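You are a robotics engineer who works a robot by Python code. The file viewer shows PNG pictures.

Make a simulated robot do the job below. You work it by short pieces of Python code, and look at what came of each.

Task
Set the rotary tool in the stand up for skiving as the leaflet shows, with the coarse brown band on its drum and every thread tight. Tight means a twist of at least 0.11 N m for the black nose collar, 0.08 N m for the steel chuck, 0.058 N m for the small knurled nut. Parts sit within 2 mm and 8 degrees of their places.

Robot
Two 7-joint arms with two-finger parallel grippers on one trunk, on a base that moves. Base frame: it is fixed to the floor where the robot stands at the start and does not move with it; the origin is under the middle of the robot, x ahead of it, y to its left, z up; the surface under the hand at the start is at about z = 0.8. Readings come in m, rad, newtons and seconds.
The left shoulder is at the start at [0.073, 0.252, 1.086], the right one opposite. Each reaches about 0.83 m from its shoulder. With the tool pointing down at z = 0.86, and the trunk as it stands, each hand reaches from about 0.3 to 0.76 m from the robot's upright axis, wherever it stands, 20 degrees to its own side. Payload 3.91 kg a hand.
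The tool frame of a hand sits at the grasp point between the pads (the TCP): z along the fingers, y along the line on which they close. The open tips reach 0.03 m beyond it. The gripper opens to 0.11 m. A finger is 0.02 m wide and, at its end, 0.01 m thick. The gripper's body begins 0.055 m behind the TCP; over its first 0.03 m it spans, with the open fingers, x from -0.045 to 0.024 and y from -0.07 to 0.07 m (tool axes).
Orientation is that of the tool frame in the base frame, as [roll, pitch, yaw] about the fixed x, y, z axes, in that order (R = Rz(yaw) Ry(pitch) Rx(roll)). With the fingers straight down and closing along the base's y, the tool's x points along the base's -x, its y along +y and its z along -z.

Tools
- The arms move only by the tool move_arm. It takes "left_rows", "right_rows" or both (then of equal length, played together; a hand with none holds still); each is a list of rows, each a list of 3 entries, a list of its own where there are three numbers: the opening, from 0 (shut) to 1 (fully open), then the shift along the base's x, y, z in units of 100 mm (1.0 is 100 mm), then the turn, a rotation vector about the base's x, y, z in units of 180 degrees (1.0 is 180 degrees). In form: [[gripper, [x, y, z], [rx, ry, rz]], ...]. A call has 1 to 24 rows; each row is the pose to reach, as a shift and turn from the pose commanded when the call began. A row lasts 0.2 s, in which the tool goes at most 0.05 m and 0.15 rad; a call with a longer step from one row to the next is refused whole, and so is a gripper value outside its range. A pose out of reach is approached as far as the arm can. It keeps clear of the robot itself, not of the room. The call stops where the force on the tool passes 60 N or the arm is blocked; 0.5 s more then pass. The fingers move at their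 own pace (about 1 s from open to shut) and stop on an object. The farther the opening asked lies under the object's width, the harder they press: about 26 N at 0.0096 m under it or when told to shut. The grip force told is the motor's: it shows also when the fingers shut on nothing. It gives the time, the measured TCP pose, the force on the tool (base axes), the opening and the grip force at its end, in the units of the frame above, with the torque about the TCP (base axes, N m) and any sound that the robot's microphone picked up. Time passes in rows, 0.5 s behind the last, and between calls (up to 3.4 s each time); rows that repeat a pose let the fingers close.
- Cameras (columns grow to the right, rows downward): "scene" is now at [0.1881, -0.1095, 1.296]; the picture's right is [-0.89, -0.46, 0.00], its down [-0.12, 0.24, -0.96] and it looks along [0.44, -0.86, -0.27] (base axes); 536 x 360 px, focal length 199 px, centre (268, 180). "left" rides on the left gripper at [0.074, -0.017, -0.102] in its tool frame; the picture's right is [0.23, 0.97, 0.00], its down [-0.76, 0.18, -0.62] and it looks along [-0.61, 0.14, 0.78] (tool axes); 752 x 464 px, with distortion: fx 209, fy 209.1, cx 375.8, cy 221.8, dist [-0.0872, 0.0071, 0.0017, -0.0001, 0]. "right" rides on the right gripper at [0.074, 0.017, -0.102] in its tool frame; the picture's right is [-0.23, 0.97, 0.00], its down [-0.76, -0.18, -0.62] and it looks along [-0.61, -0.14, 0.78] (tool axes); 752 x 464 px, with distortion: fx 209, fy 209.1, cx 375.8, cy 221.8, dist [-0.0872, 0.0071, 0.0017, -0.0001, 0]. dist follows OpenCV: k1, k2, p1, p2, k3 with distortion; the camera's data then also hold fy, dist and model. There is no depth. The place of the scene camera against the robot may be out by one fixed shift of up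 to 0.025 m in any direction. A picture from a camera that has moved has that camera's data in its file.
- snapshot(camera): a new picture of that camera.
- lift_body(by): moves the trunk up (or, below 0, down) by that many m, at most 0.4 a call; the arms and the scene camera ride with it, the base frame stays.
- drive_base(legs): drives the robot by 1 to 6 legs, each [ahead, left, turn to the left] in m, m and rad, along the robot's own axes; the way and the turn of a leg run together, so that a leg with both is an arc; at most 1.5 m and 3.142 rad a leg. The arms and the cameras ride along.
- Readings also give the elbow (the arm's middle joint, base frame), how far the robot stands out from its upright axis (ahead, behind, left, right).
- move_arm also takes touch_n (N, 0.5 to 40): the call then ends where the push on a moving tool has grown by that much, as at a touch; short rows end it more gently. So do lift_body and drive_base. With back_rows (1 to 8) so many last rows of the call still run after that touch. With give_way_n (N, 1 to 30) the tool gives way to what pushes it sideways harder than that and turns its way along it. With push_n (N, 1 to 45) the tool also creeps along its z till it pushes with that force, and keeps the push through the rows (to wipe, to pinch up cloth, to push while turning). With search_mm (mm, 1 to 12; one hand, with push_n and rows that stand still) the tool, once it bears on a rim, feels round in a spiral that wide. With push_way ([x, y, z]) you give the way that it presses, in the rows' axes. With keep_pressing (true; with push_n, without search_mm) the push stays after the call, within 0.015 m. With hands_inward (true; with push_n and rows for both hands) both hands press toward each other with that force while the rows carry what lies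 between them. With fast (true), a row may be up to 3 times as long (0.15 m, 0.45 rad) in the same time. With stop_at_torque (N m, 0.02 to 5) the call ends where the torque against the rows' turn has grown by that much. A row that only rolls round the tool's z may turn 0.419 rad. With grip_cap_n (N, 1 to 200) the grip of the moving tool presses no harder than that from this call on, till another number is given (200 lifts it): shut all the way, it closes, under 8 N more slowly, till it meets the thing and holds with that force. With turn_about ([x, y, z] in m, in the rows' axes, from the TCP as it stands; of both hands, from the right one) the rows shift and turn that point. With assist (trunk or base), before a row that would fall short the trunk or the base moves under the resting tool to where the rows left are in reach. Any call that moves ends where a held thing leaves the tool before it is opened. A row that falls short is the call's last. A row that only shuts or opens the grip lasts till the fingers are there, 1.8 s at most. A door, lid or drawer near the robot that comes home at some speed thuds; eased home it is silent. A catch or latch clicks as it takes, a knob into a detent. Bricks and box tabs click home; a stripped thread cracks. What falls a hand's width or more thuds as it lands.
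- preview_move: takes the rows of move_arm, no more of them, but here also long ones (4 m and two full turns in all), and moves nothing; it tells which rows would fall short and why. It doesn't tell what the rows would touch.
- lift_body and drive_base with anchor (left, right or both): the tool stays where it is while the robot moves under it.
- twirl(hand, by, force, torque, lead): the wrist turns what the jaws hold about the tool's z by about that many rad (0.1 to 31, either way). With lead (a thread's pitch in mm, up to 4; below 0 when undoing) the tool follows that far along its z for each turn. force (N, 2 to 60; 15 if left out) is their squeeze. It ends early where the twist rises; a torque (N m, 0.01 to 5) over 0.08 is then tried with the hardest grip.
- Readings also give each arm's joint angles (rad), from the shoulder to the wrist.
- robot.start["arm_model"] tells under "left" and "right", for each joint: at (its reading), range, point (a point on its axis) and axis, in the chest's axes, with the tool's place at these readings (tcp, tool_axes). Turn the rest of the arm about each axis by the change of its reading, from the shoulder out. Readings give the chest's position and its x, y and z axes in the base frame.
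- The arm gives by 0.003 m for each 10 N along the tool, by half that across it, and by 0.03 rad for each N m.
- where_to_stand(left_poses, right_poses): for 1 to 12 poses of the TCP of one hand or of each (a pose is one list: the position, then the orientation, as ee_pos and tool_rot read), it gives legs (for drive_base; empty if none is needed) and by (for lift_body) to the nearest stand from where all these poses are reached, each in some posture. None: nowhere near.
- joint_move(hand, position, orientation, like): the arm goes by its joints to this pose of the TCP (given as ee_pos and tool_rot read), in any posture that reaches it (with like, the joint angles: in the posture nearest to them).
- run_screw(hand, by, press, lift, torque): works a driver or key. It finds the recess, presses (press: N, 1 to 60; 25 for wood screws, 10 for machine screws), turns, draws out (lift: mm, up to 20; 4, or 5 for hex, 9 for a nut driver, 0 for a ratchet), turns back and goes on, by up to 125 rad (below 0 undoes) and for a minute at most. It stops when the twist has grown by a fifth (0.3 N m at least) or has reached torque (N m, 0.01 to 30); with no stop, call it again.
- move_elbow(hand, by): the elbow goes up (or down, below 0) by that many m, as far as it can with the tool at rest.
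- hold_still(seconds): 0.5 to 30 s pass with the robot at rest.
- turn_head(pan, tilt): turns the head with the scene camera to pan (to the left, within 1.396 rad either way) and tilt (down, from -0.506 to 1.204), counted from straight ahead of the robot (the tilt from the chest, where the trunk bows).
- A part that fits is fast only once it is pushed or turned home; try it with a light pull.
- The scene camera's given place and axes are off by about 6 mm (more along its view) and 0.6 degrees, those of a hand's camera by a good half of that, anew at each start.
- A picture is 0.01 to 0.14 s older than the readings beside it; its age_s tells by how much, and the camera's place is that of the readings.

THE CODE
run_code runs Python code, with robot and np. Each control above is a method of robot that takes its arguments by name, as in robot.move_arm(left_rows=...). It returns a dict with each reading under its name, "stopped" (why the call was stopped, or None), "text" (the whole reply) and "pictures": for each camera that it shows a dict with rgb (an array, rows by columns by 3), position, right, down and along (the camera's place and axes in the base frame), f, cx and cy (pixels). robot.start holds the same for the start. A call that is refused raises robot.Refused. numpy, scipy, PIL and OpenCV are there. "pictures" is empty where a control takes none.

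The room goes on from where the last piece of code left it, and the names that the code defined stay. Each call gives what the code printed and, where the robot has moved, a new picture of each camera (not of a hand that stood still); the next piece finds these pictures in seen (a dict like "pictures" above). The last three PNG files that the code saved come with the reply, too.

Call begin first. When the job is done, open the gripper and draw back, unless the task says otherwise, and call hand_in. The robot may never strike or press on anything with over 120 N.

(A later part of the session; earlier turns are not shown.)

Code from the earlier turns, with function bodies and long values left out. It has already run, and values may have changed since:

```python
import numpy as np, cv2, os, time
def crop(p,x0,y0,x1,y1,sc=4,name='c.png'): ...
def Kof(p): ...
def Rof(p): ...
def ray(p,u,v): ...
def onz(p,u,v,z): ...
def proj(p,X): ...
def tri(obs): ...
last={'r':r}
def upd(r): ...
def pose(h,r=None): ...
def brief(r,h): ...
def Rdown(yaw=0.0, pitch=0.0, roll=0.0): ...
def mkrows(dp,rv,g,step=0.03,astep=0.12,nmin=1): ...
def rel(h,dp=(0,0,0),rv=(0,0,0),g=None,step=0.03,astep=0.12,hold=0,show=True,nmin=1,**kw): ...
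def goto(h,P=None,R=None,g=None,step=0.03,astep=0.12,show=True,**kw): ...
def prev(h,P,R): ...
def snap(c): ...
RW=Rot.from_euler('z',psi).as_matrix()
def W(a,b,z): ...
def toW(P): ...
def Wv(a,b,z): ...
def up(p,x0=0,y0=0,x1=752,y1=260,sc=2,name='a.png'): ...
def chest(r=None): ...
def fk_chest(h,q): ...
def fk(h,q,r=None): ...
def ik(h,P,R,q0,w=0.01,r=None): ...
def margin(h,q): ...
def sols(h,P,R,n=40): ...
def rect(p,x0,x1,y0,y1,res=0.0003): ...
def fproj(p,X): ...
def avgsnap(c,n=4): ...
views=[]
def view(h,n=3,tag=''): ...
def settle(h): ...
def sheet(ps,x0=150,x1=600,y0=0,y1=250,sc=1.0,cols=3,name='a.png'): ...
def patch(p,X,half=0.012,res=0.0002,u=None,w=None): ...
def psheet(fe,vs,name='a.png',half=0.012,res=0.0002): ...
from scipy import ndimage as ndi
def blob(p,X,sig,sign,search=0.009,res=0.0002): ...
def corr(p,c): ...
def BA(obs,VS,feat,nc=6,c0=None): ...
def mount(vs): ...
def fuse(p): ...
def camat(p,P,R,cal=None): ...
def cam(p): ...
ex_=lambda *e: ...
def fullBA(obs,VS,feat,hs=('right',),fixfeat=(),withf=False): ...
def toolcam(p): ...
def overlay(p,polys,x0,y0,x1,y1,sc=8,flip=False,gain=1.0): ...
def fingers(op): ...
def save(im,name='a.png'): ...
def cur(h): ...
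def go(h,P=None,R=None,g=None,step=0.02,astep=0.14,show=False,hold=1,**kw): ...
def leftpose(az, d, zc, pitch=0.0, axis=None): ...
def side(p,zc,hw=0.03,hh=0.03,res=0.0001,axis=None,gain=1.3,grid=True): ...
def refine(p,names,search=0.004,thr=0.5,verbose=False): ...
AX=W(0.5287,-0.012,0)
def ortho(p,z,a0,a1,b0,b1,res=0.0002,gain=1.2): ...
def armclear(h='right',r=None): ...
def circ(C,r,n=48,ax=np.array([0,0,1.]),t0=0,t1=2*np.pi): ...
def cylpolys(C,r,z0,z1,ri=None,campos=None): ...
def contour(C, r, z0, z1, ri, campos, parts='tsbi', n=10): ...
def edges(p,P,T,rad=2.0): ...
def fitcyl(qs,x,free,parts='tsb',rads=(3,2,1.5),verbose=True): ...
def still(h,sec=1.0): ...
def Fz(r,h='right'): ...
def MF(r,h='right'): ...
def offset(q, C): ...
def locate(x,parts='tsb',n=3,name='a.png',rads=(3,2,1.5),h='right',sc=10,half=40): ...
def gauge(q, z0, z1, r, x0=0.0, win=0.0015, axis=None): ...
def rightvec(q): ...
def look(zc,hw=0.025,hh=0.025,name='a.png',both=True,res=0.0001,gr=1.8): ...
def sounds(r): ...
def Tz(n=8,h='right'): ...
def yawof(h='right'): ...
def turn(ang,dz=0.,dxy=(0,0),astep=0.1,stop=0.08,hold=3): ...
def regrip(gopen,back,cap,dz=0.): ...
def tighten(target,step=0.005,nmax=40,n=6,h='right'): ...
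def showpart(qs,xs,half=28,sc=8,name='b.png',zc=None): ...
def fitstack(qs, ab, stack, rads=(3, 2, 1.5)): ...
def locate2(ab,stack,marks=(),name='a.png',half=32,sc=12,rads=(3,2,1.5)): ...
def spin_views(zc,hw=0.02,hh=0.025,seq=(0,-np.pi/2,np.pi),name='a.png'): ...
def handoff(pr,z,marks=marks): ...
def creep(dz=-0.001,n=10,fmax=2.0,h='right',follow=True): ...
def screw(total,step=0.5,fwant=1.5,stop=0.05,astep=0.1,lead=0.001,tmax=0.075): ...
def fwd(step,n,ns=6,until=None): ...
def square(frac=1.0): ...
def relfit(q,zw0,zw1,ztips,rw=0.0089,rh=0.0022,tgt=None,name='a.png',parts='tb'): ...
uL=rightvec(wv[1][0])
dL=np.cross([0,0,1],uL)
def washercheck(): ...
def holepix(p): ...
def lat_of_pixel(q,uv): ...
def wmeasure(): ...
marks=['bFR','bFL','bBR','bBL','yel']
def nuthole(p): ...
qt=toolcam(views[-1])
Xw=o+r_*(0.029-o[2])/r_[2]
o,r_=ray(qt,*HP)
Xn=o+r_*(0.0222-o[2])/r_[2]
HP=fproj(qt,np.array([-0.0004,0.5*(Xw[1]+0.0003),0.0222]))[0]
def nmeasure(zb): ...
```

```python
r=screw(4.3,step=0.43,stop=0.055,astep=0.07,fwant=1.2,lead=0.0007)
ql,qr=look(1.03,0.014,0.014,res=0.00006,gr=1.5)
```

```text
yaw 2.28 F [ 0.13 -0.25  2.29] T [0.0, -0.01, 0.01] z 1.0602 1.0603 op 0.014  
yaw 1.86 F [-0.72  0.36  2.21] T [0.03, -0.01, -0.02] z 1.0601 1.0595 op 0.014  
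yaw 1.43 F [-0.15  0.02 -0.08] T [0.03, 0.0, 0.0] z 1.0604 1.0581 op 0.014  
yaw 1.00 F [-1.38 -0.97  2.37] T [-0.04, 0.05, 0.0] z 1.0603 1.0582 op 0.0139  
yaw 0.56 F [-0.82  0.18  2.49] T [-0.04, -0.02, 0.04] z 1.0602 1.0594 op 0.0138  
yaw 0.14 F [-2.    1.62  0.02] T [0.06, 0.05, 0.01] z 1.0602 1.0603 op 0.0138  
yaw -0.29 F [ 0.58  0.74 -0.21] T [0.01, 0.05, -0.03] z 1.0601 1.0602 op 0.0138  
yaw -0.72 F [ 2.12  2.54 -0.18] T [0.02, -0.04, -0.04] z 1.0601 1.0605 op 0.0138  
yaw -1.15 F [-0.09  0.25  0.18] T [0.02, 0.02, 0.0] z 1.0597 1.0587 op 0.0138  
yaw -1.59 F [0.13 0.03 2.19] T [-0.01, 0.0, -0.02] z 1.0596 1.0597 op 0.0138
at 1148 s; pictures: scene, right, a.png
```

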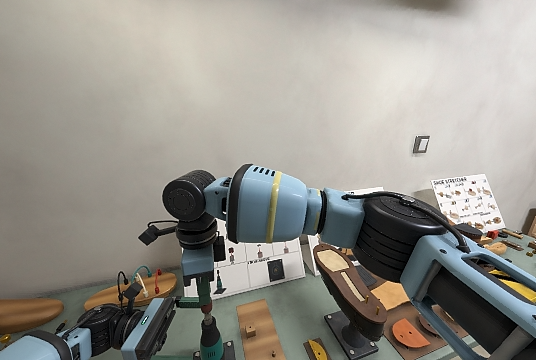

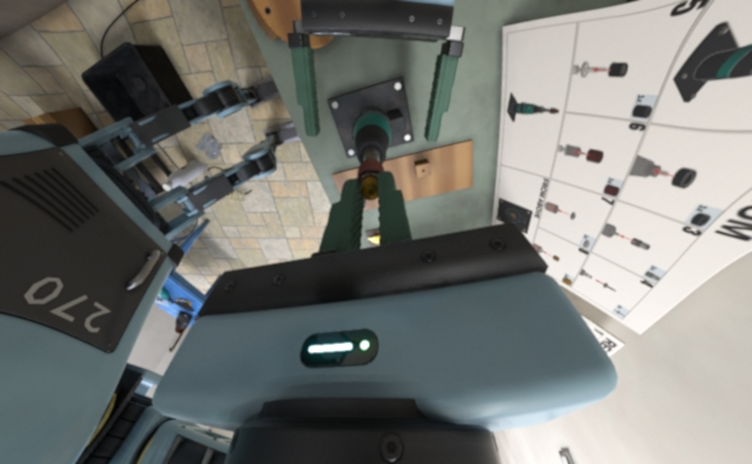

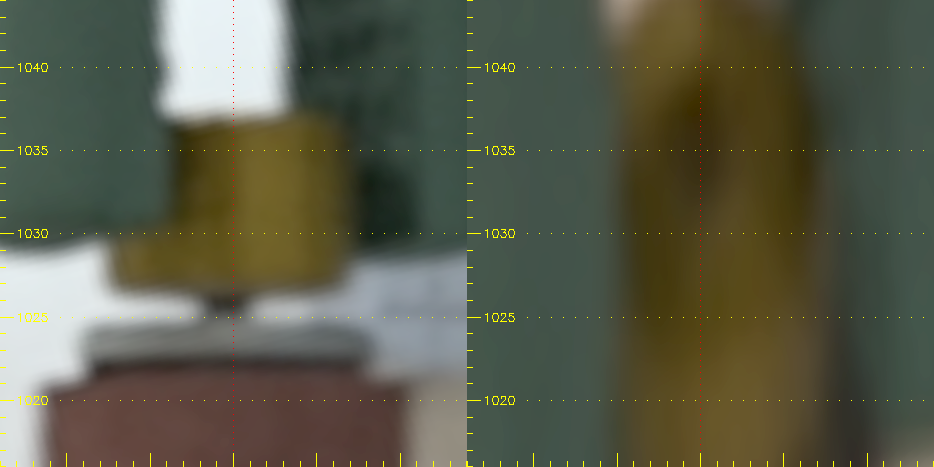

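```python
for i in range(3):
    r=rel('right',(0,0,0.0008),hold=4,show=False);print('pull',MF(r),sounds(r))
    if MF(r)[2]<-1.0: break
r=rel('right',(0,0,-0.0007),hold=4,show=False);print(MF(r))
ims=[]
for k in range(2):
    r=regrip(0.22,5.3,13)
    r=screw(5.3,step=0.53,stop=0.055,astep=0.07,fwant=0.5,lead=0.0007)
    ims.append(side(cam(view('left',4)),1.03,0.014,0.014,0.00006,gain=1.5))
    if r['stopped'] or abs(yawof()+1.6)>0.1: break
save(np.hstack(ims))
```

```text
pull [0.32 0.3  0.42] []
pull [ 0.19  0.28 -2.67] []
[ 0.05 -0.3  -0.66]
open 0.0238 [0.08 0.13 0.23]
yaw -2.57 [-0.36  0.23 -0.25] []
shut 0.0142 12.0 [-0.15  0.39 -0.08] [0.01, 0.02, 0.0]
yaw -3.10 F [-0.27  0.   -0.15] T [0.01, 0.04, 0.03] z 1.0585 1.0587 op 0.0142  
yaw 2.66 F [-0.2  -0.26 -0.02] T [0.01, -0.01, -0.01] z 1.0585 1.0594 op 0.0142  
yaw 2.12 F [ 0.43 -0.16  2.42] T [0.01, 0.02, 0.0] z 1.0584 1.0595 op 0.0142  
yaw 1.60 F [0.32 0.45 0.77] T [0.0, -0.03, -0.01] z 1.0583 1.06 op 0.0142  
yaw 1.07 F [0.46 0.22 0.18] T [-0.01, -0.03, 0.01] z 1.0583 1.0594 op 0.0142  
yaw 0.53 F [ 0.1  -0.27 -0.1 ] T [-0.04, 0.02, -0.02] z 1.0582 1.0595 op 0.0142  
yaw 0.00 F [-0.15 -0.17  0.22] T [0.02, 0.05, -0.02] z 1.0582 1.0598 op 0.0142  
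yaw -0.53 F [0.08 0.1  0.05] T [0.02, -0.02, -0.01] z 1.0581 1.0592 op 0.0142  
yaw -1.06 F [ 0.18 -0.39 -0.01] T [-0.03, -0.01, 0.0] z 1.058 1.0584 op 0.0142  
yaw -1.58 F [ 0.12 -0.11  3.04] T [-0.01, 0.01, 0.03] z 1.059 1.0591 op 0.0142  
open 0.0244 [0.24 0.17 1.02]
yaw -2.57 [-0.09 -0.09 -0.13] []
shut 0.014 12.9 [ 0.   -0.04  0.14] [-0.06, 0.02, 0.01]
yaw -3.10 F [ 0.18 -0.14  2.53] T [-0.05, -0.01, 0.0] z 1.0577 1.0585 op 0.014  
yaw 2.66 F [-0.12 -0.11  0.25] T [0.02, -0.06, 0.02] z 1.0576 1.0586 op 0.014  
yaw 2.12 F [0.04 0.   1.9 ] T [0.01, -0.04, -0.01] z 1.0575 1.0594 op 0.014  
yaw 1.59 F [0.54 0.49 2.29] T [0.02, -0.01, 0.01] z 1.0575 1.0576 op 0.014  
yaw 1.06 F [-0.08  0.91 -0.19] T [0.01, -0.01, 0.01] z 1.0575 1.0591 op 0.014  
yaw 0.53 F [-0.2   0.46  0.3 ] T [-0.01, 0.0, 0.01] z 1.0574 1.0578 op 0.014  
yaw 0.01 F [-0.13 -0.61  0.26] T [0.02, 0.01, 0.01] z 1.0598 1.0588 op 0.014  
yaw -0.53 F [ 0.44 -0.07 -0.15] T [0.04, -0.02, 0.0] z 1.0598 1.0589 op 0.014  
yaw -1.06 F [1.65 2.07 0.33] T [0.05, -0.08, -0.03] z 1.0597 1.059 op 0.014  
yaw -1.59 F [0.17 0.07 0.22] T [0.0, 0.02, 0.02] z 1.0597 1.0582 op 0.014
at 1213 s; pictures: scene, a.png
```

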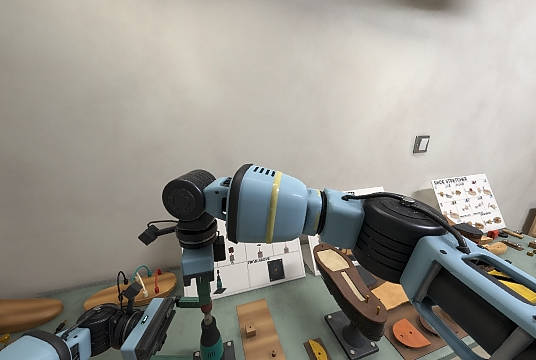

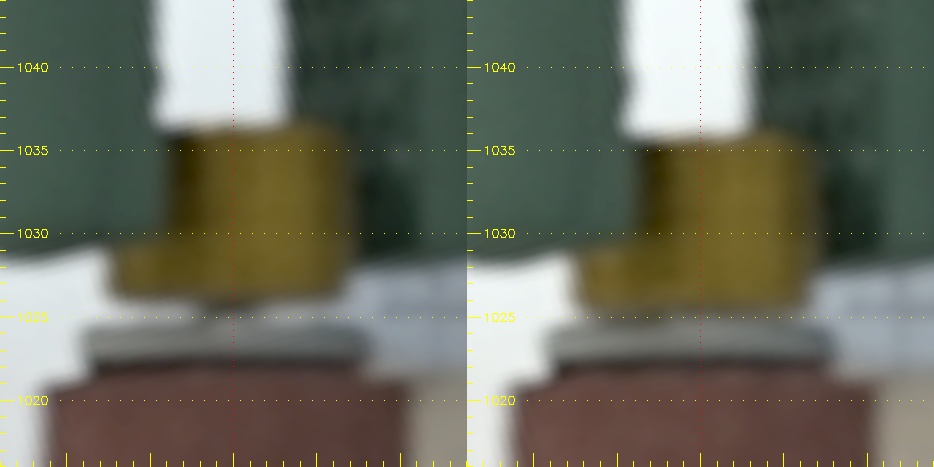

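```python
ims=[]
for k in range(3):
    r=regrip(0.22,5.3,15,dz=-0.0003)
    r=screw(5.3,step=0.44,stop=0.05,astep=0.05,fwant=0.5,lead=0.0007)
    ims.append(side(cam(view('left',4)),1.03,0.014,0.014,0.00006,gain=1.5))
    if r['stopped'] or abs(yawof()+1.6)>0.1: break
save(np.hstack(ims))
```

```text
open 0.0238 [ 0.11  0.07 -0.17]
yaw -2.57 [ 0.19  0.21 -0.02] []
shut 0.0141 13.9 [-0.01  0.11 -0.09] [-0.03, 0.01, -0.02]
yaw -3.01 F [-0.25 -0.28  0.07] T [0.02, 0.02, -0.01] z 1.058 1.0598 op 0.0141  
yaw 2.83 F [-0.25  0.26  0.07] T [0.01, 0.02, 0.0] z 1.058 1.0584 op 0.0141  
yaw 2.40 F [ 0.43 -0.04 -0.16] T [0.01, -0.02, 0.0] z 1.0579 1.0588 op 0.0141  
yaw 1.96 F [-0.32 -0.39  2.51] T [0.01, 0.02, 0.03] z 1.0579 1.0584 op 0.0141  
yaw 1.51 F [-0.48  0.06 -0.1 ] T [-0.01, 0.02, 0.03] z 1.0579 1.0573 op 0.0141  
yaw 1.07 F [0.13 0.35 0.44] T [-0.01, 0.0, 0.0] z 1.0579 1.0575 op 0.0141  
yaw 0.64 F [ 0.18 -0.37  2.27] T [0.0, -0.06, 0.0] z 1.0578 1.0573 op 0.0141  
yaw 0.20 F [-2.01  1.81  0.22] T [0.08, 0.04, -0.01] z 1.0578 1.057 op 0.0141  
yaw -0.24 F [-0.15  0.37  0.02] T [0.0, -0.02, -0.03] z 1.0577 1.0565 op 0.014  
yaw -0.68 F [0.24 0.34 0.29] T [-0.04, 0.01, 0.0] z 1.0577 1.0568 op 0.014  
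yaw -1.13 F [-0.37  0.37 -0.33] T [0.02, -0.06, -0.05] z 1.0576 1.0574 op 0.014  
  mean Tz 0.008
yaw -1.56 F [ 0.75  0.38 -0.18] T [0.0, 0.02, 0.04] z 1.0576 1.0573 op 0.014  
yaw -1.59 F [ 0.19 -0.05  2.39] T [0.0, 0.05, 0.02] z 1.0576 1.0581 op 0.014  
open 0.0242 [-0.19 -0.44  0.27]
yaw -2.57 [-0.16 -0.09 -0.25] []
shut 0.0138 15.3 [ 0.05 -0.01 -0.01] [0.02, 0.0, 0.02]
yaw -3.01 F [0.38 0.32 0.18] T [-0.01, 0.0, 0.0] z 1.0549 1.0573 op 0.0138  
yaw 2.83 F [-2.16  0.82  2.45] T [0.01, 0.08, 0.01] z 1.0549 1.0566 op 0.0138  
yaw 2.40 F [ 0.56 -0.04 -0.08] T [0.02, 0.01, 0.02] z 1.0548 1.0558 op 0.0138  
yaw 1.95 F [-0.09 -0.25  2.28] T [0.01, -0.02, 0.03] z 1.0548 1.0564 op 0.0138  
yaw 1.51 F [-0.25  0.11  0.26] T [-0.01, 0.01, 0.0] z 1.0547 1.0573 op 0.0138  
yaw 1.07 F [-0.4  -0.46  0.01] T [-0.05, -0.01, 0.04] z 1.0547 1.056 op 0.0138  
yaw 0.63 F [0.13 0.16 0.26] T [0.0, 0.0, -0.01] z 1.0547 1.0564 op 0.0138  
yaw 0.20 F [ 0.33 -0.13  0.14] T [0.02, -0.01, 0.06] z 1.0546 1.056 op 0.0138  
  mean Tz 0.010
yaw -0.25 F [0.1  0.4  0.07] T [-0.05, 0.02, 0.05] z 1.0546 1.0571 op 0.0138  
  mean Tz -0.003
yaw -0.68 F [ 1.62 -1.47  0.43] T [-0.08, -0.08, 0.0] z 1.0545 1.0564 op 0.0138  
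yaw -0.77 F [-1.1  0.1 -0.1] T [0.0, -0.01, -0.02] z 1.0545 1.0556 op 0.0138 stopped in row 3 (right hand): the torque grew by the amount asked; the commanded pose is now the measured one ['stopped in row 3 (right hand): the torque grew by the amount asked; the commanded pose is now the measured one']
at 1298 s; pictures: scene, right, a.png
```

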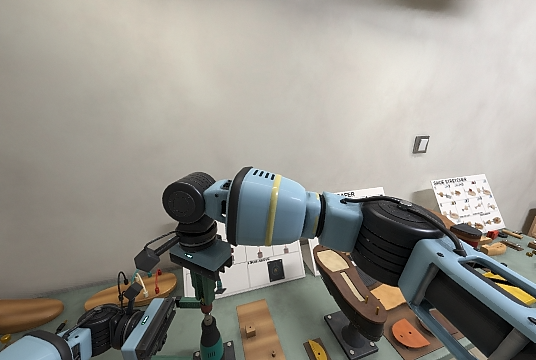

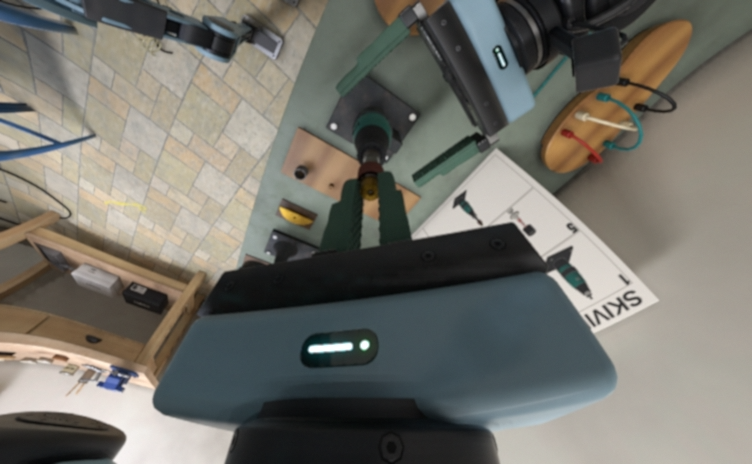

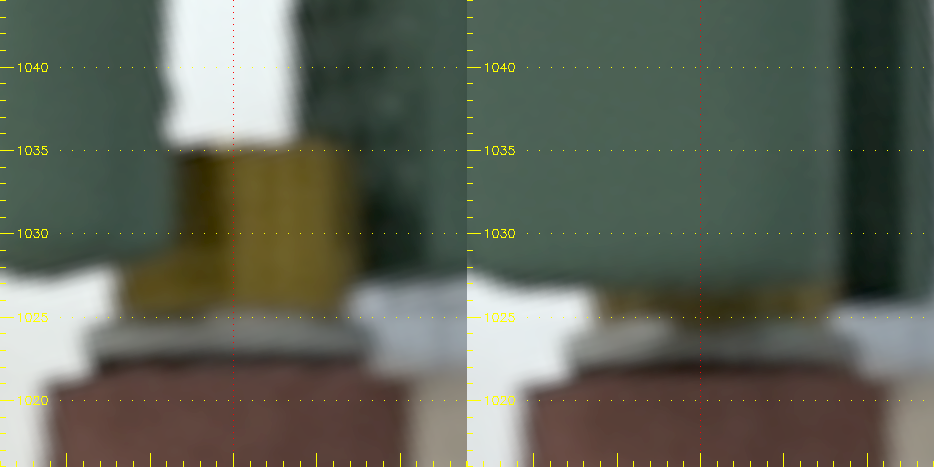

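```python
r=regrip(0.22,2.4,200)
print(Tz(8))
fwd(0.015,14,ns=8,until=0.08)
```

```text
open 0.024 [-0.04 -0.04  0.1 ]
yaw 1.64 [ 0.13 -0.07 -0.2 ] []
shut 0.0138 25.9 [-0.74  0.1   0.21] [0.02, 0.02, 0.06]
(array([-0.0088,  0.0163,  0.0113]), array([-0.7125,  0.4   ,  0.4375]))
step 0 T at end 0.05 then [0.01, 0.01, 0.04, 0.05, 0.0, 0.0, 0.01, 0.05] mean 0.021 q7 -0.457 op 0.0138 
step 1 T at end 0.05 then [0.03, 0.08, 0.04, 0.03, 0.04, 0.03, 0.03, 0.01] mean 0.036 q7 -0.442 op 0.0138 
step 2 T at end 0.06 then [0.03, 0.0, 0.03, 0.0, -0.01, 0.04, 0.01, 0.03] mean 0.016 q7 -0.429 op 0.0138 
step 3 T at end 0.04 then [0.01, 0.0, 0.04, 0.03, -0.01, 0.03, 0.0, 0.02] mean 0.015 q7 -0.412 op 0.0138 
step 4 T at end 0.06 then [0.04, 0.0, 0.02, -0.01, -0.03, 0.06, 0.01, -0.01] mean 0.010 q7 -0.4 op 0.0138 
step 5 T at end 0.06 then [-0.01, -0.01, 0.02, -0.01, 0.0, 0.04, 0.04, 0.04] mean 0.014 q7 -0.387 op 0.0138 
step 6 T at end 0.02 then [0.05, -0.04, 0.02, 0.0, 0.01, 0.02, 0.01, 0.02] mean 0.011 q7 -0.37 op 0.0138 
step 7 T at end 0.06 then [0.0, -0.01, -0.01, 0.01, 0.0, 0.02, 0.03, 0.06] mean 0.013 q7 -0.353 op 0.0138 
step 8 T at end 0.11 then [0.0, 0.01, 0.02, 0.02, 0.0, -0.01, 0.03, 0.0] mean 0.009 q7 -0.335 op 0.0138 
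step 9 T at end 0.06 then [-0.01, 0.02, -0.01, 0.03, -0.01, 0.03, 0.02, 0.03] mean 0.013 q7 -0.326 op 0.0138 
step 10 T at end 0.02 then [0.02, 0.0, 0.03, 0.01, -0.01, -0.01, 0.02, 0.01] mean 0.009 q7 -0.309 op 0.0138 
step 11 T at end 0.05 then [0.02, 0.02, 0.02, 0.05, 0.01, 0.04, 0.03, 0.02] mean 0.026 q7 -0.291 op 0.0138 
step 12 T at end 0.00 then [0.04, 0.02, -0.01, 0.02, -0.05, 0.02, 0.0, 0.0] mean 0.005 q7 -0.283 op 0.0138 ['heard: pop']
at 1367 s; pictures: scene, right
```

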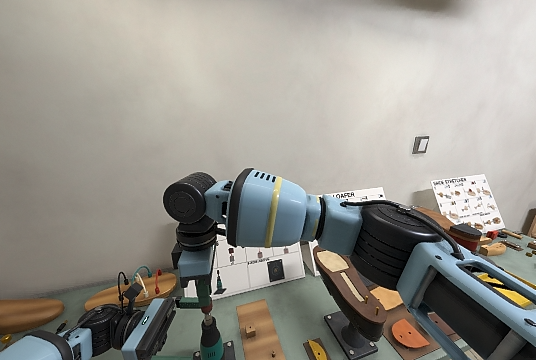

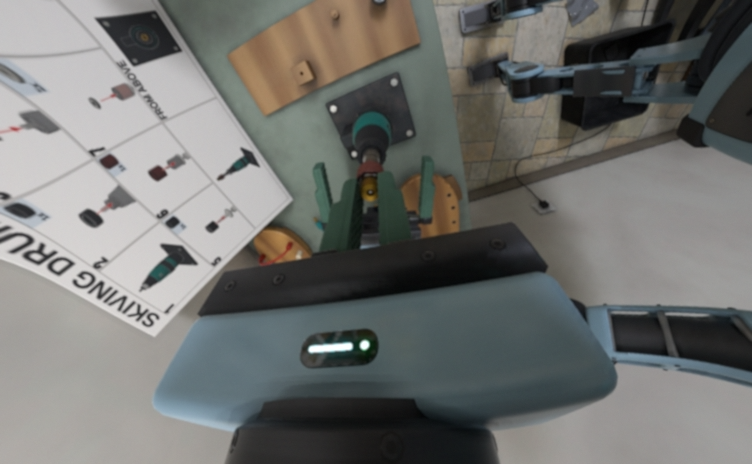

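```python
print(last['r']['text'])
print(Tz(8))
ql=cam(view('left',5))
save(np.hstack([side(ql,1.0,0.022,0.048,0.0001,gain=1.5),side(cam([v for v in views if v['h']=='left'][-2]),1.0,0.022,0.048,0.0001,gain=1.5)]))
```

```text
t: 1366.7
left_ee_pos: [0.4533, -0.333, 0.9464]
left_tool_rot: [1.101, -1.57, -0.184]
left_wrist_force: [0.3, 0.6, 0.4]
left_mean force: [-0.07, -0.03, -0.01]
left_torque: [-0.01, 0.03, 0.01]
left_opening: 0.1101
left_gripper_force: 0.2
left_joint angles: [1.482, 0.379, -1.346, 0.953, -0.328, 1.307, -1.813]
left_elbow: [0.3663, 0.0366, 1.0273]
right_ee_pos: [0.4273, -0.367, 1.0552]
right_tool_rot: [-3.141, 0.004, -2.055]
right_wrist_force: [-0.6, 0.7, 0.8]
right_mean force: [-0.65, -0.06, -0.02]
right_torque: [0.0, 0.01, 0.0]
right_opening: 0.0138
right_gripper_force: 26.1
right_joint angles: [2.049, 0.171, -1.456, 1.323, 1.614, -1.71, -0.283]
right_elbow: [0.1963, -0.5679, 1.2049]
trunk travel left (down, up): [-0.432, 0.082]
robot x, y, heading: [-0.0653, -0.1725, -0.355]
stands out: [0.657, 0.28, 0.422, 0.347]
chest position: [-0.0367, -0.1825, 1.181]
chest axes: [[0.8632, -0.3194, -0.3911], [0.347, 0.9379, 0.0], [0.3668, -0.1357, 0.9204]]
head pan, tilt: [-0.302, 0.298]
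(array([ 0.0063,  0.005 , -0.0063]), array([ 0.1 ,  0.3 , -0.05]))
at 1371 s; pictures: scene, a.png
```

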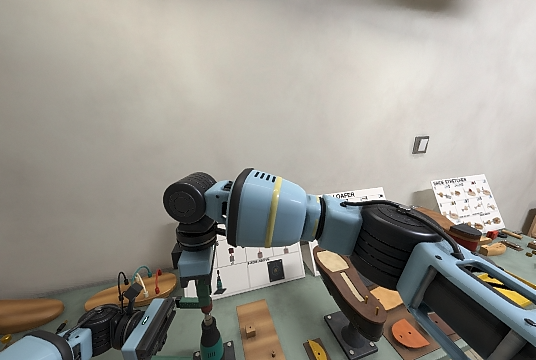

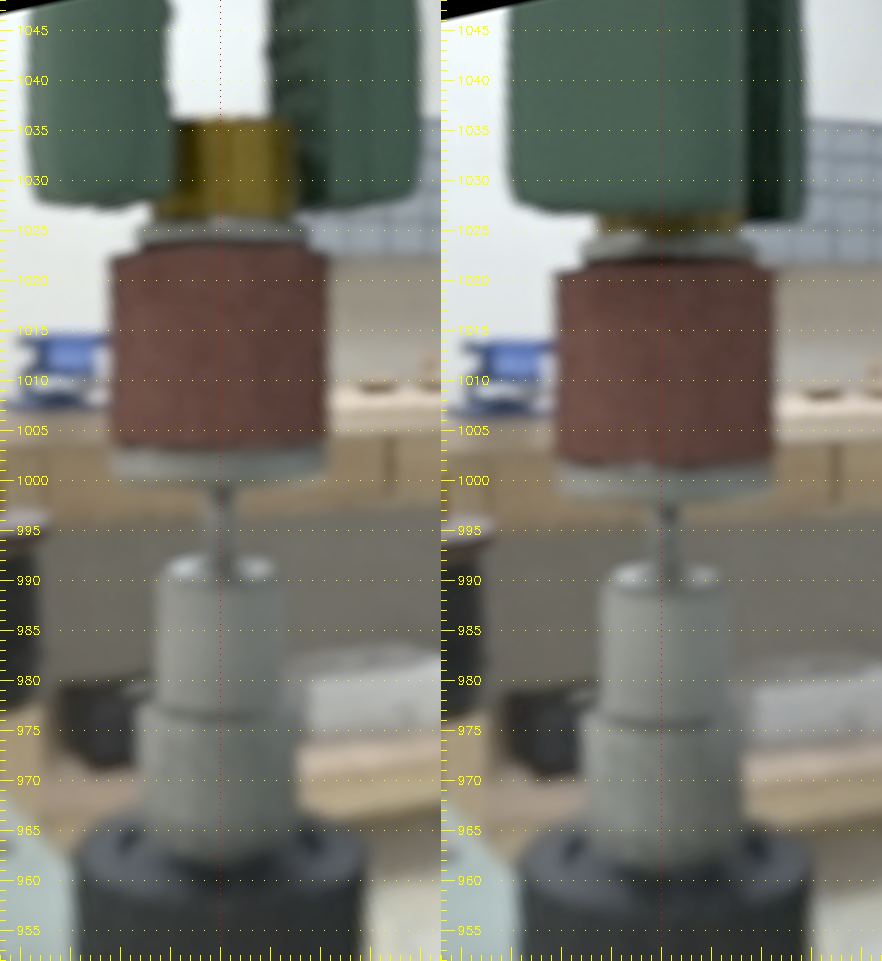

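```python
r=creep(-0.0005,n=10,fmax=7.0)
ql2=cam(view('left',5))
save(np.hstack([side(ql,1.005,0.016,0.035,0.00007,gain=1.5),side(ql2,1.005,0.016,0.035,0.00007,gain=1.5)]))
```

```text
-0.5 [-0.01  0.09  0.01] [-0.02, -0.02, 0.01] z 1.0558 1.0554  
-1.0 [-0.29  0.09 -0.16] [0.02, 0.01, 0.01] z 1.0558 1.0554  
-1.5 [-0.12  0.19 -0.21] [0.0, 0.0, -0.01] z 1.0545 1.055  
-2.0 [-0.31  0.38  0.03] [-0.01, 0.02, 0.0] z 1.0545 1.055  
-2.5 [-1.08 -0.92  0.1 ] [-0.08, 0.07, 0.05] z 1.053 1.0544  
-3.0 [-0.57 -0.44  0.29] [-0.02, 0.05, 0.0] z 1.053 1.0534  
-3.5 [-0.39  0.07  0.12] [0.0, 0.03, -0.01] z 1.053 1.0534  
-4.0 [ 0.16 -0.59  2.3 ] [-0.01, -0.02, 0.01] z 1.0529 1.0535  
-4.5 [0.93 0.74 2.26] [0.04, -0.05, 0.04] z 1.0546 1.0532  
-5.0 [0.6  0.27 4.86] [0.0, 0.03, 0.01] z 1.0546 1.0532
at 1382 s; pictures: scene, right, a.png
```

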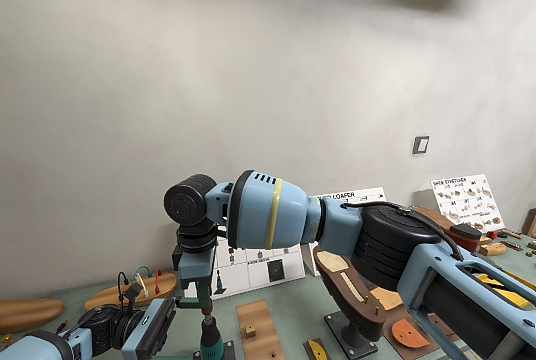

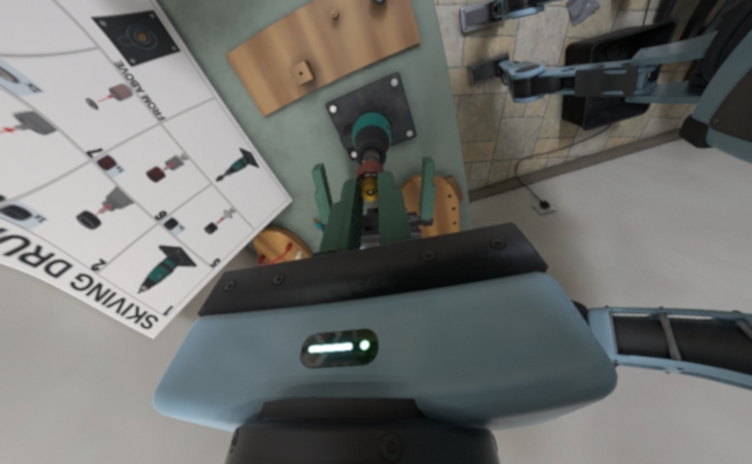

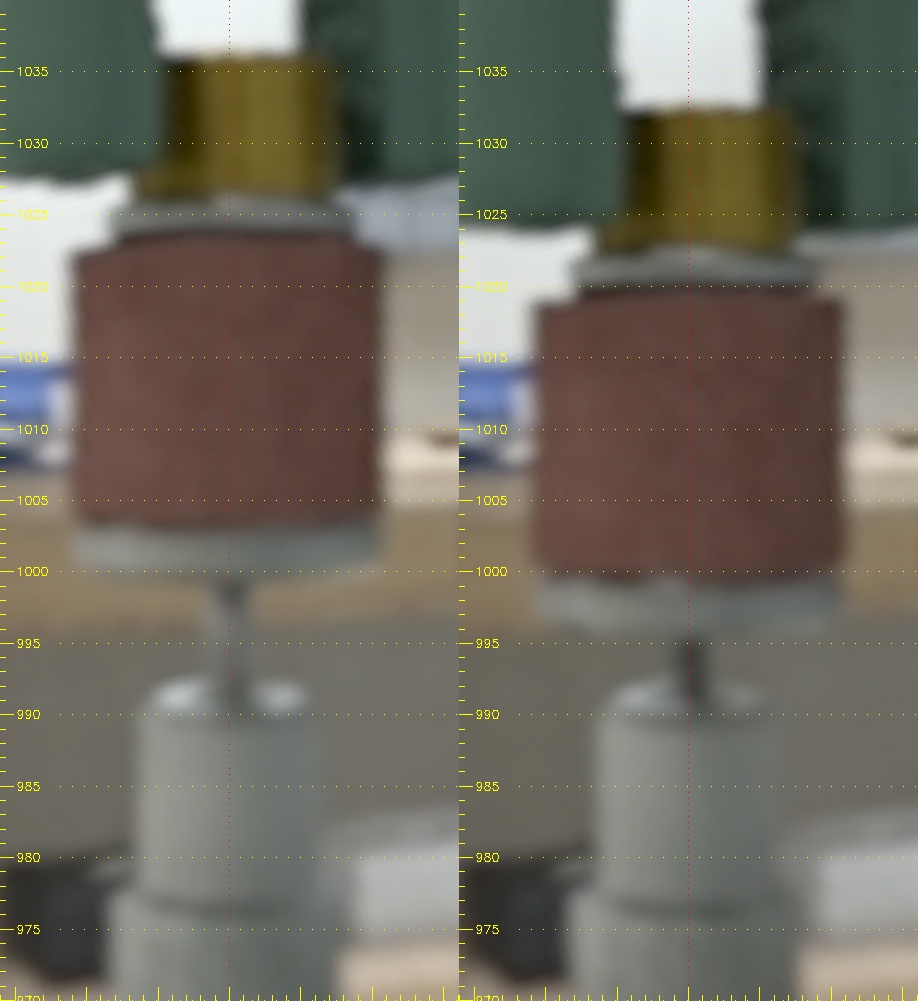

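```python
def zgauge(q,z0,z1,x0,x1):
    im=side(q,(z0+z1)/2,0.016,(z1-z0)/2,0.00005,gain=1,grid=False).astype(float)
    c_=im.shape[1]//2;pr=im[:,c_+int(x0/0.00005):c_+int(x1/0.00005)].mean(1)
    g=np.linalg.norm(ndi.gaussian_filter1d(pr,5,axis=0,order=1),axis=1);g[:8]=0;g[-8:]=0;return z1-g.argmax()*0.00005
def bandbottom(q):
    im=side(q,1.01,0.005,0.02,0.00005,gain=1,grid=False).astype(float).mean(1);red=im[:,0]-im[:,1];red=ndi.gaussian_filter1d(red,3)
    th=0.5*np.percentile(red,80);j=np.where(red>th)[0];seg=np.split(j,np.where(np.diff(j)>1)[0]+1);sg=max(seg,key=len);return 1.03-sg[-1]*0.00005
def gapnow():
    q=cam(view('left',3));return round((bandbottom(q)-zgauge(q,0.972,0.980,-0.003,0.003))*1000,2)
def gapof(q): return round((bandbottom(q)-zgauge(q,0.972,0.980,-0.003,0.003))*1000,2)
lefts=[v for v in views if v['h']=='left']
print('band bottom over chuck step: latched',[gapof(cam(v)) for v in lefts[-6:-2]],'popped',gapof(ql),'bottomed',gapof(ql2))
for i in range(10):
    f=MF(last['r']);dxy=np.clip(f[:2]/9000,-0.0003,0.0003)*(np.linalg.norm(f[:2])>0.6)
    r=rel('right',(dxy[0],dxy[1],0.001),hold=4,show=False);print(i,MF(r),gapnow(),sounds(r))
    if sounds(r) or MF(r)[2]<-2: break
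```

```text
band bottom over chuck step: latched [np.float64(25.3), np.float64(25.4), np.float64(25.3), np.float64(25.45)] popped 26.25 bottomed 22.55
0 [-0.43  0.71  2.24] 22.45 []
1 [0.04 0.24 0.12] 22.45 []
2 [-0.28 -0.01 -0.36] 25.0 []
3 [-0.1  -0.05  0.15] 24.55 []
4 [-0.47 -0.23  0.08] 25.85 []
5 [-0.15  0.17 -0.12] 26.7 []
6 [-0.02  0.29 -0.41] 27.95 []
7 [-0.36 -0.17 -0.01] 28.8 []
8 [-0.21  0.22 -0.42] 29.7 []
9 [-0.17 -0.08 -0.43] 31.1 []
at 1393 s; pictures: scene, right
```

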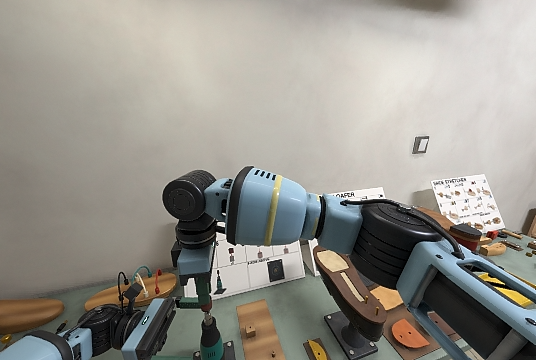

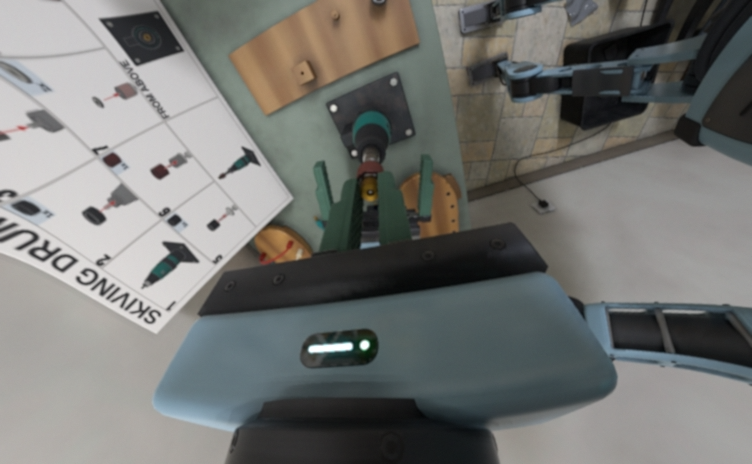

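```python
def downlisten(n,dz=-0.0007,stopgap=24.0,fmax=4):
    for i in range(n):
        f=MF(last['r']);dxy=np.clip(f[:2]/9000,-0.0003,0.0003)*(np.linalg.norm(f[:2])>0.6)
        r=rel('right',(dxy[0],dxy[1],dz),hold=4,show=False);g=gapnow();print(i,MF(r),g,sounds(r))
        if sounds(r) or MF(r)[2]>fmax or g<stopgap: break
    return r
r=downlisten(14)
```

```text
0 [-0.22  0.18 -0.43] 31.0 []
1 [-0.1   0.22 -0.01] 29.75 []
2 [-0.36 -0.12 -0.18] 28.5 []
3 [ 0.1  -0.16 -0.53] 28.45 []
4 [ 0.13  0.02 -0.38] 27.2 []
5 [ 0.19  0.04 -0.6 ] 27.1 []
6 [-0.51 -0.56 -1.43] 25.2 ['heard: snap']
at 1401 s; pictures: scene, right
```

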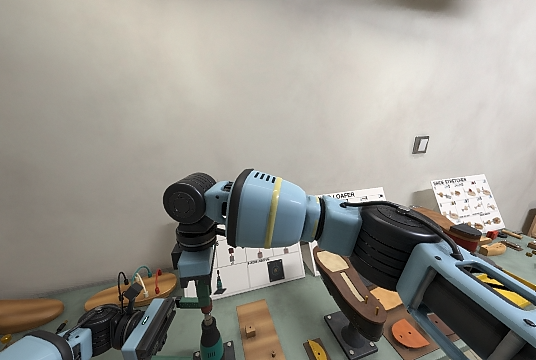

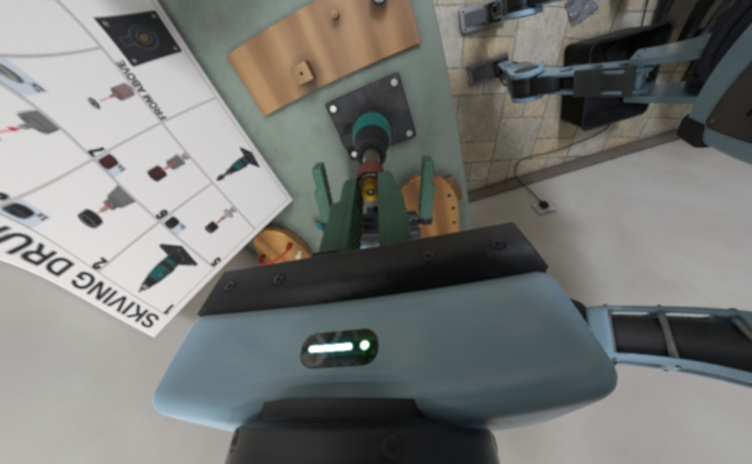

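```python
r=rel('right',(0,0,-0.0009),hold=4,show=False);print(MF(r),sounds(r))
Pl,Rl=cur('left');print(toW(Pl),RW.T@Rl)
_,Rt=leftpose(-0.3,0.145,0.99)
zl=Rt[:,2]
Pt=AX+np.array([0,0,0.9923])-0.020*zl
r=go('left',Pt-0.025*zl,Rt,step=0.008,show=True,touch_n=3)
r=go('left',Pt,Rt,g=0.42,step=0.005,show=True,touch_n=2.5,hold=3)
print(toW(cur('left')[0]),toW(Pt),toW(fk('left',r['left_joint angles'])[0]),MF(r,'right'),sounds(r))
def leftpatch(x=0.01):
    p=view('left',4);qt=toolcam(p)
    im=patch(qt,np.array([x,0,0.02]),0.035,0.0001,u=np.array([0,1.,0]),w=np.array([0,0,-1.])).copy()
    im=(255*(im/255.)**(1/1.5)).astype(np.uint8);im[::6,350]=(255,0,0);im[350,::6]=(255,0,0)
    for k in range(-35,35): im[-(14 if k%5==0 else 6):,350+10*k]=(255,255,0)
    return im
save(leftpatch())
```

```text
[ 1.44 -1.41 -0.28] []
[0.5423 0.0297 0.9456] [[ 0.002  -0.9561 -0.2932]
 [ 0.0007  0.2932 -0.9561]
 [ 1.      0.0017  0.0013]]
left t 1404.5 pos [0.4555, -0.3315, 0.9916] rot [1.421, -1.568, -0.5] F [0.4, 0.6, -0.4] T [0.01, -0.01, 0.01] open 0.1101 gf 0.0 stopped None ["left joints allow a turn about the tool's z of: [1.571, -5.236]"]
left t 1406.4 pos [0.4385, -0.3519, 0.9918] rot [1.316, -1.568, -0.403] F [-0.2, -0.1, -0.3] T [-0.01, 0.0, -0.01] open 0.0459 gf 0.1 stopped None ["left joints allow a turn about the tool's z of: [1.571, -5.236]"]
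[0.5349 0.0065 0.9923] [0.5346 0.0071 0.9923] [0.5342 0.0064 0.9919] [ 2.18 -1.56  0.34] []
at 1406 s; pictures: scene, left, a.png
```

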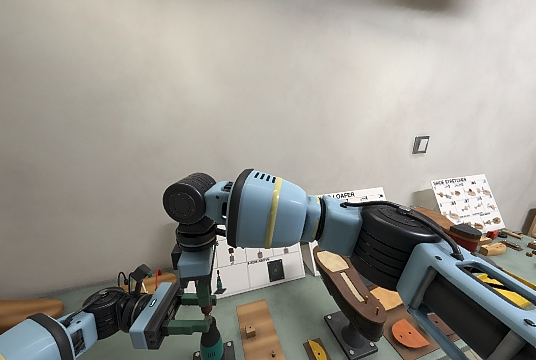

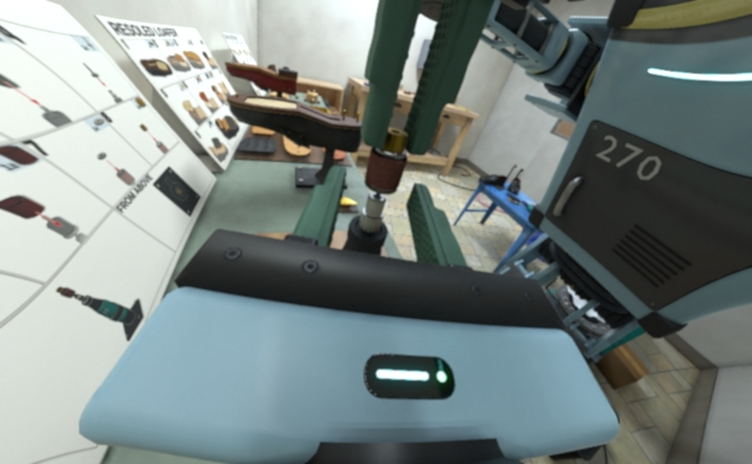

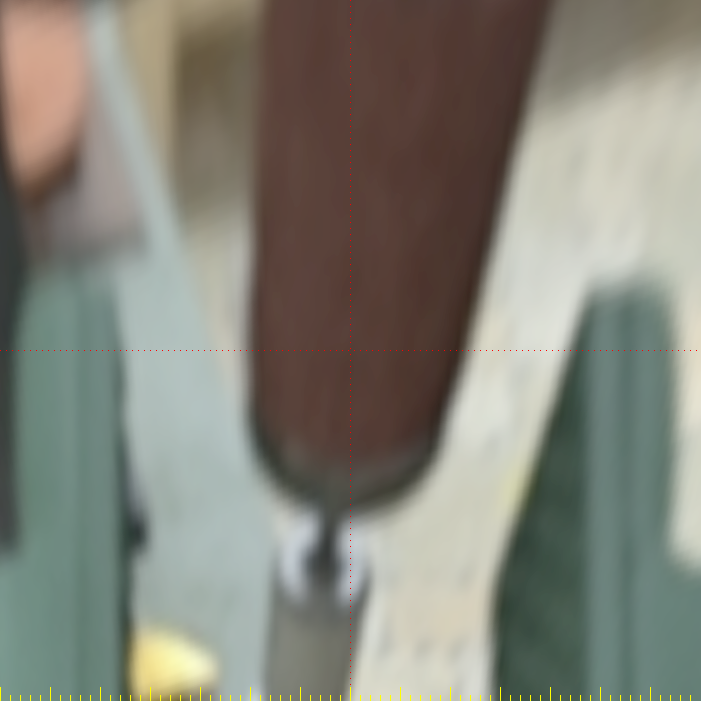

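```python
r=rel('right',g=0.22,hold=3,show=False);print('right',MF(r),sounds(r))
yl=Rt[:,1]
r=rel('left',yl*0.0006,g=0.26,hold=4,show=False);print(MF(r,'left'),r['left_opening'],sounds(r))
i1=leftpatch()
r=rel('left',g=0.0,hold=8,show=False,grip_cap_n=7);print(MF(r,'left')@Rt,r['left_opening'],r['left_gripper_force'],sounds(r))
i2=leftpatch();save(np.hstack([i1,i2]))
```

```text
right [ 0.39 -0.08  0.04] []
[ 0.17 -0.14  0.09] 0.0291 []
[ 0.1    -2.215  -0.7935] 0.0208 5.8 []
at 1412 s; pictures: scene, right, left, a.png
```

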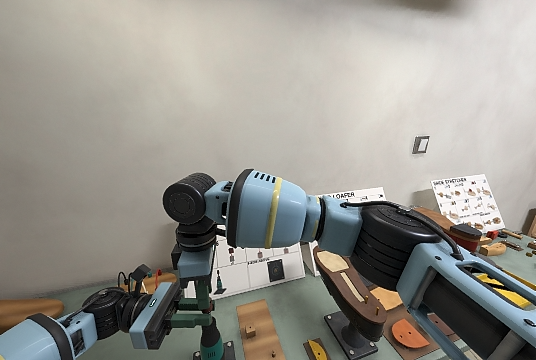

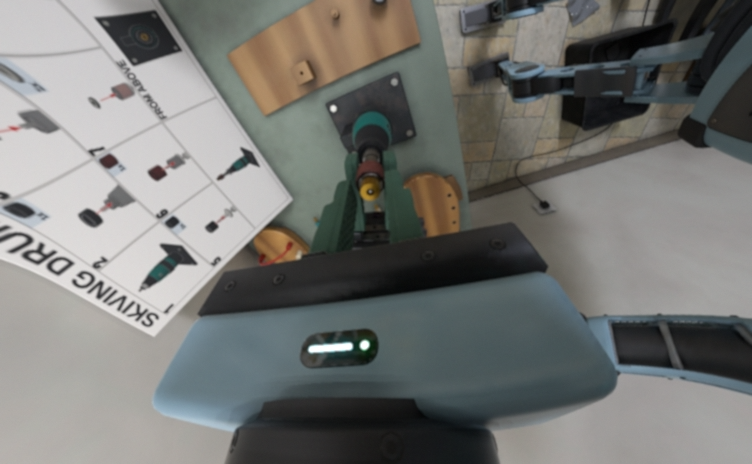

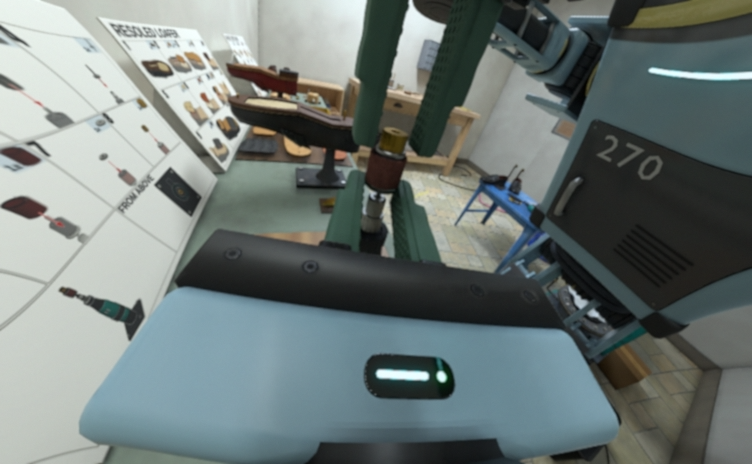

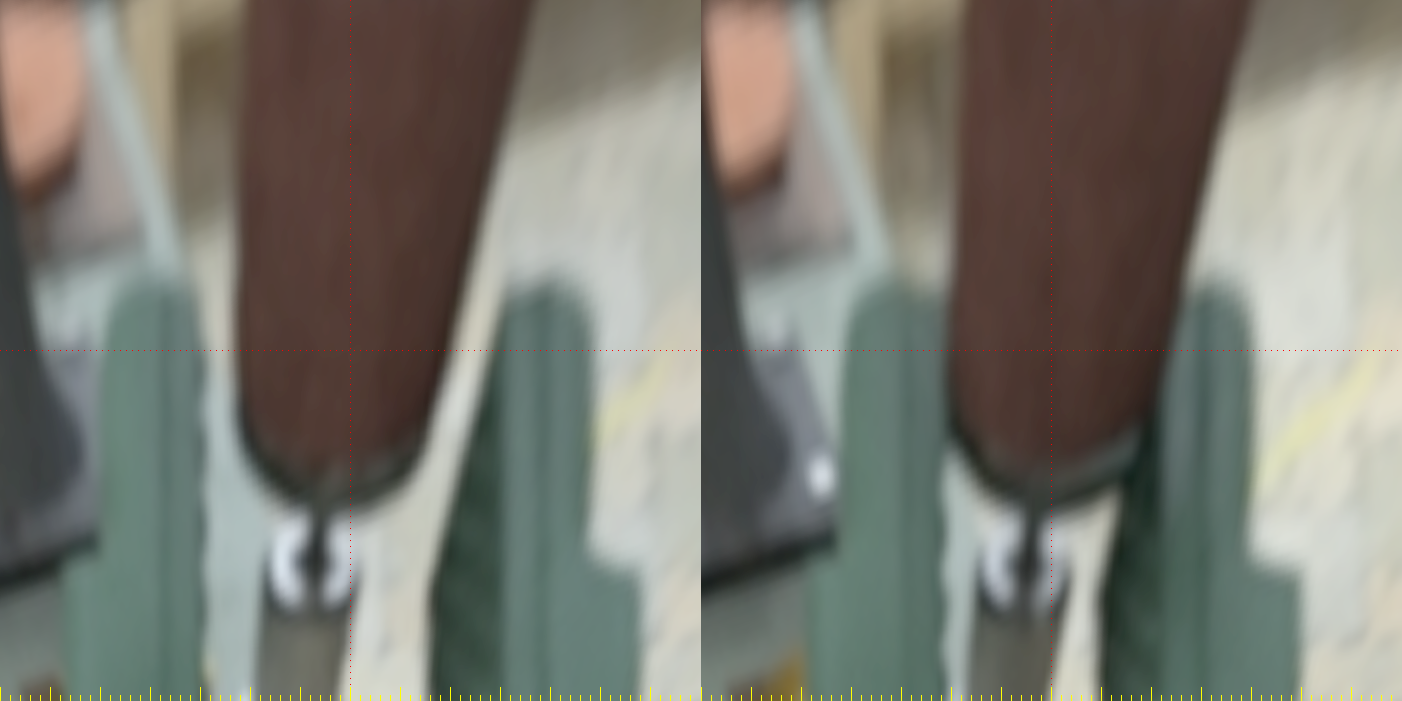

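```python
for i in range(3):
    f=MF(last['r'],'left')
    if np.linalg.norm(f)<1.0: break
    r=rel('left',np.clip(f/6000,-0.0004,0.0004),hold=4,show=False);print(MF(r,'left')@Rt,sounds(r))
r=rel('left',g=0.0,hold=6,show=False,grip_cap_n=200);print('left',MF(r,'left')@Rt,r['left_opening'],r['left_gripper_force'],sounds(r))
r=rel('right',g=0.0,hold=6,show=False,grip_cap_n=200);print('right',MF(r),r['right_opening'],r['right_gripper_force'],'left',MF(r,'left'),sounds(r))
def both(n=8):
    A=[];B=[];snd=[]
    for i in range(n):
        r=upd(robot.hold_still(seconds=0.5));A.append(r['right_torque'][2]);B.append(r['left_torque'][2]-np.cross(AX+[0,0,1.0]-pose('left')[0],MF(r,'left'))[2]);snd+=sounds(r)
    print('   right Tz %.3f left Tz %.3f'%(np.mean(A),np.mean(B)),A[:3],'F',MF(r),MF(r,'left'),'op',r['right_opening'],r['left_opening'],snd or '')
    return np.mean(A)
both()
def probe(stop,ang=0.3,astep=0.02):
    q0=last['r']['right_joint angles'][6]
    r=rel('right',rv=(0,0,-ang),astep=astep,show=False,stop_at_torque=stop)
    print('stop',stop,'turned %.3f'%(r['right_joint angles'][6]-q0),'T',r['right_torque'][2],r['left_torque'][2],sounds(r));both(6);return r
r=probe(0.07,0.2)
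```

```text
[-0.01   -2.8259  0.1495] []
[ 0.11   -2.6922  0.3531] []
[ 0.64   -0.4275 -1.955 ] []
left [ 0.35   -0.1065 -2.3894] 0.0203 25.1 []
right [ 0.51 -0.36  0.18] 0.0137 26.1 left [1.36 2.18 0.17] []
   right Tz -0.001 left Tz -0.002 [0.01, -0.01, -0.04] F [ 1.05 -0.73  0.01] [1.09 2.2  0.41] op 0.0137 0.0203 
stop 0.07 turned 0.009 T -0.05 0.05 ['stopped in row 2 (right hand): the torque grew by the amount asked; the commanded pose is now the measured one']
   right Tz -0.002 left Tz 0.019 [-0.01, 0.02, -0.01] F [ 0.67 -0.11  0.02] [ 0.33  0.24 -0.63] op 0.0136 0.0203
at 1426 s; pictures: scene, right, left
```

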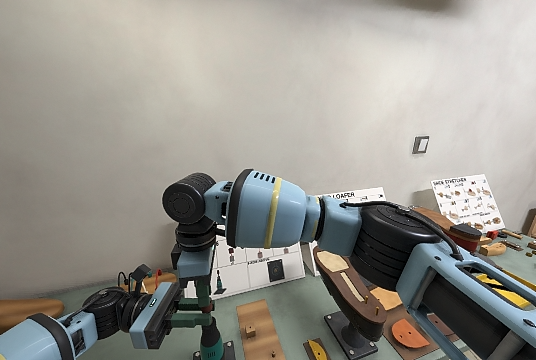

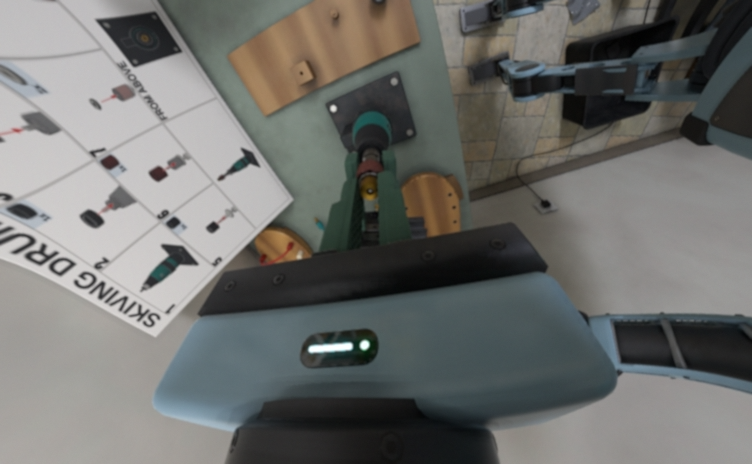

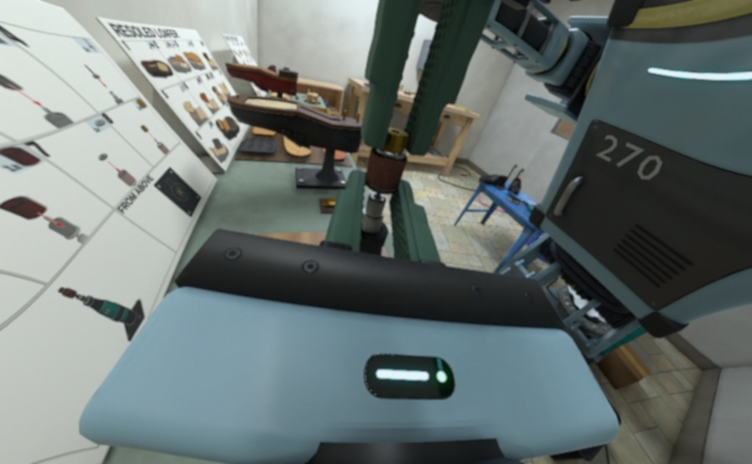

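```python
r=probe(0.085,0.16)
```

```text
stop 0.085 turned 0.010 T 0.0 0.05 ['stopped in row 2 (right hand): the torque grew by the amount asked; the commanded pose is now the measured one']
   right Tz -0.018 left Tz 0.017 [0.0, -0.03, -0.04] F [-0.31 -0.3   0.08] [-0.2   0.03 -0.31] op 0.0136 0.0203
at 1430 s; pictures: scene, left
```

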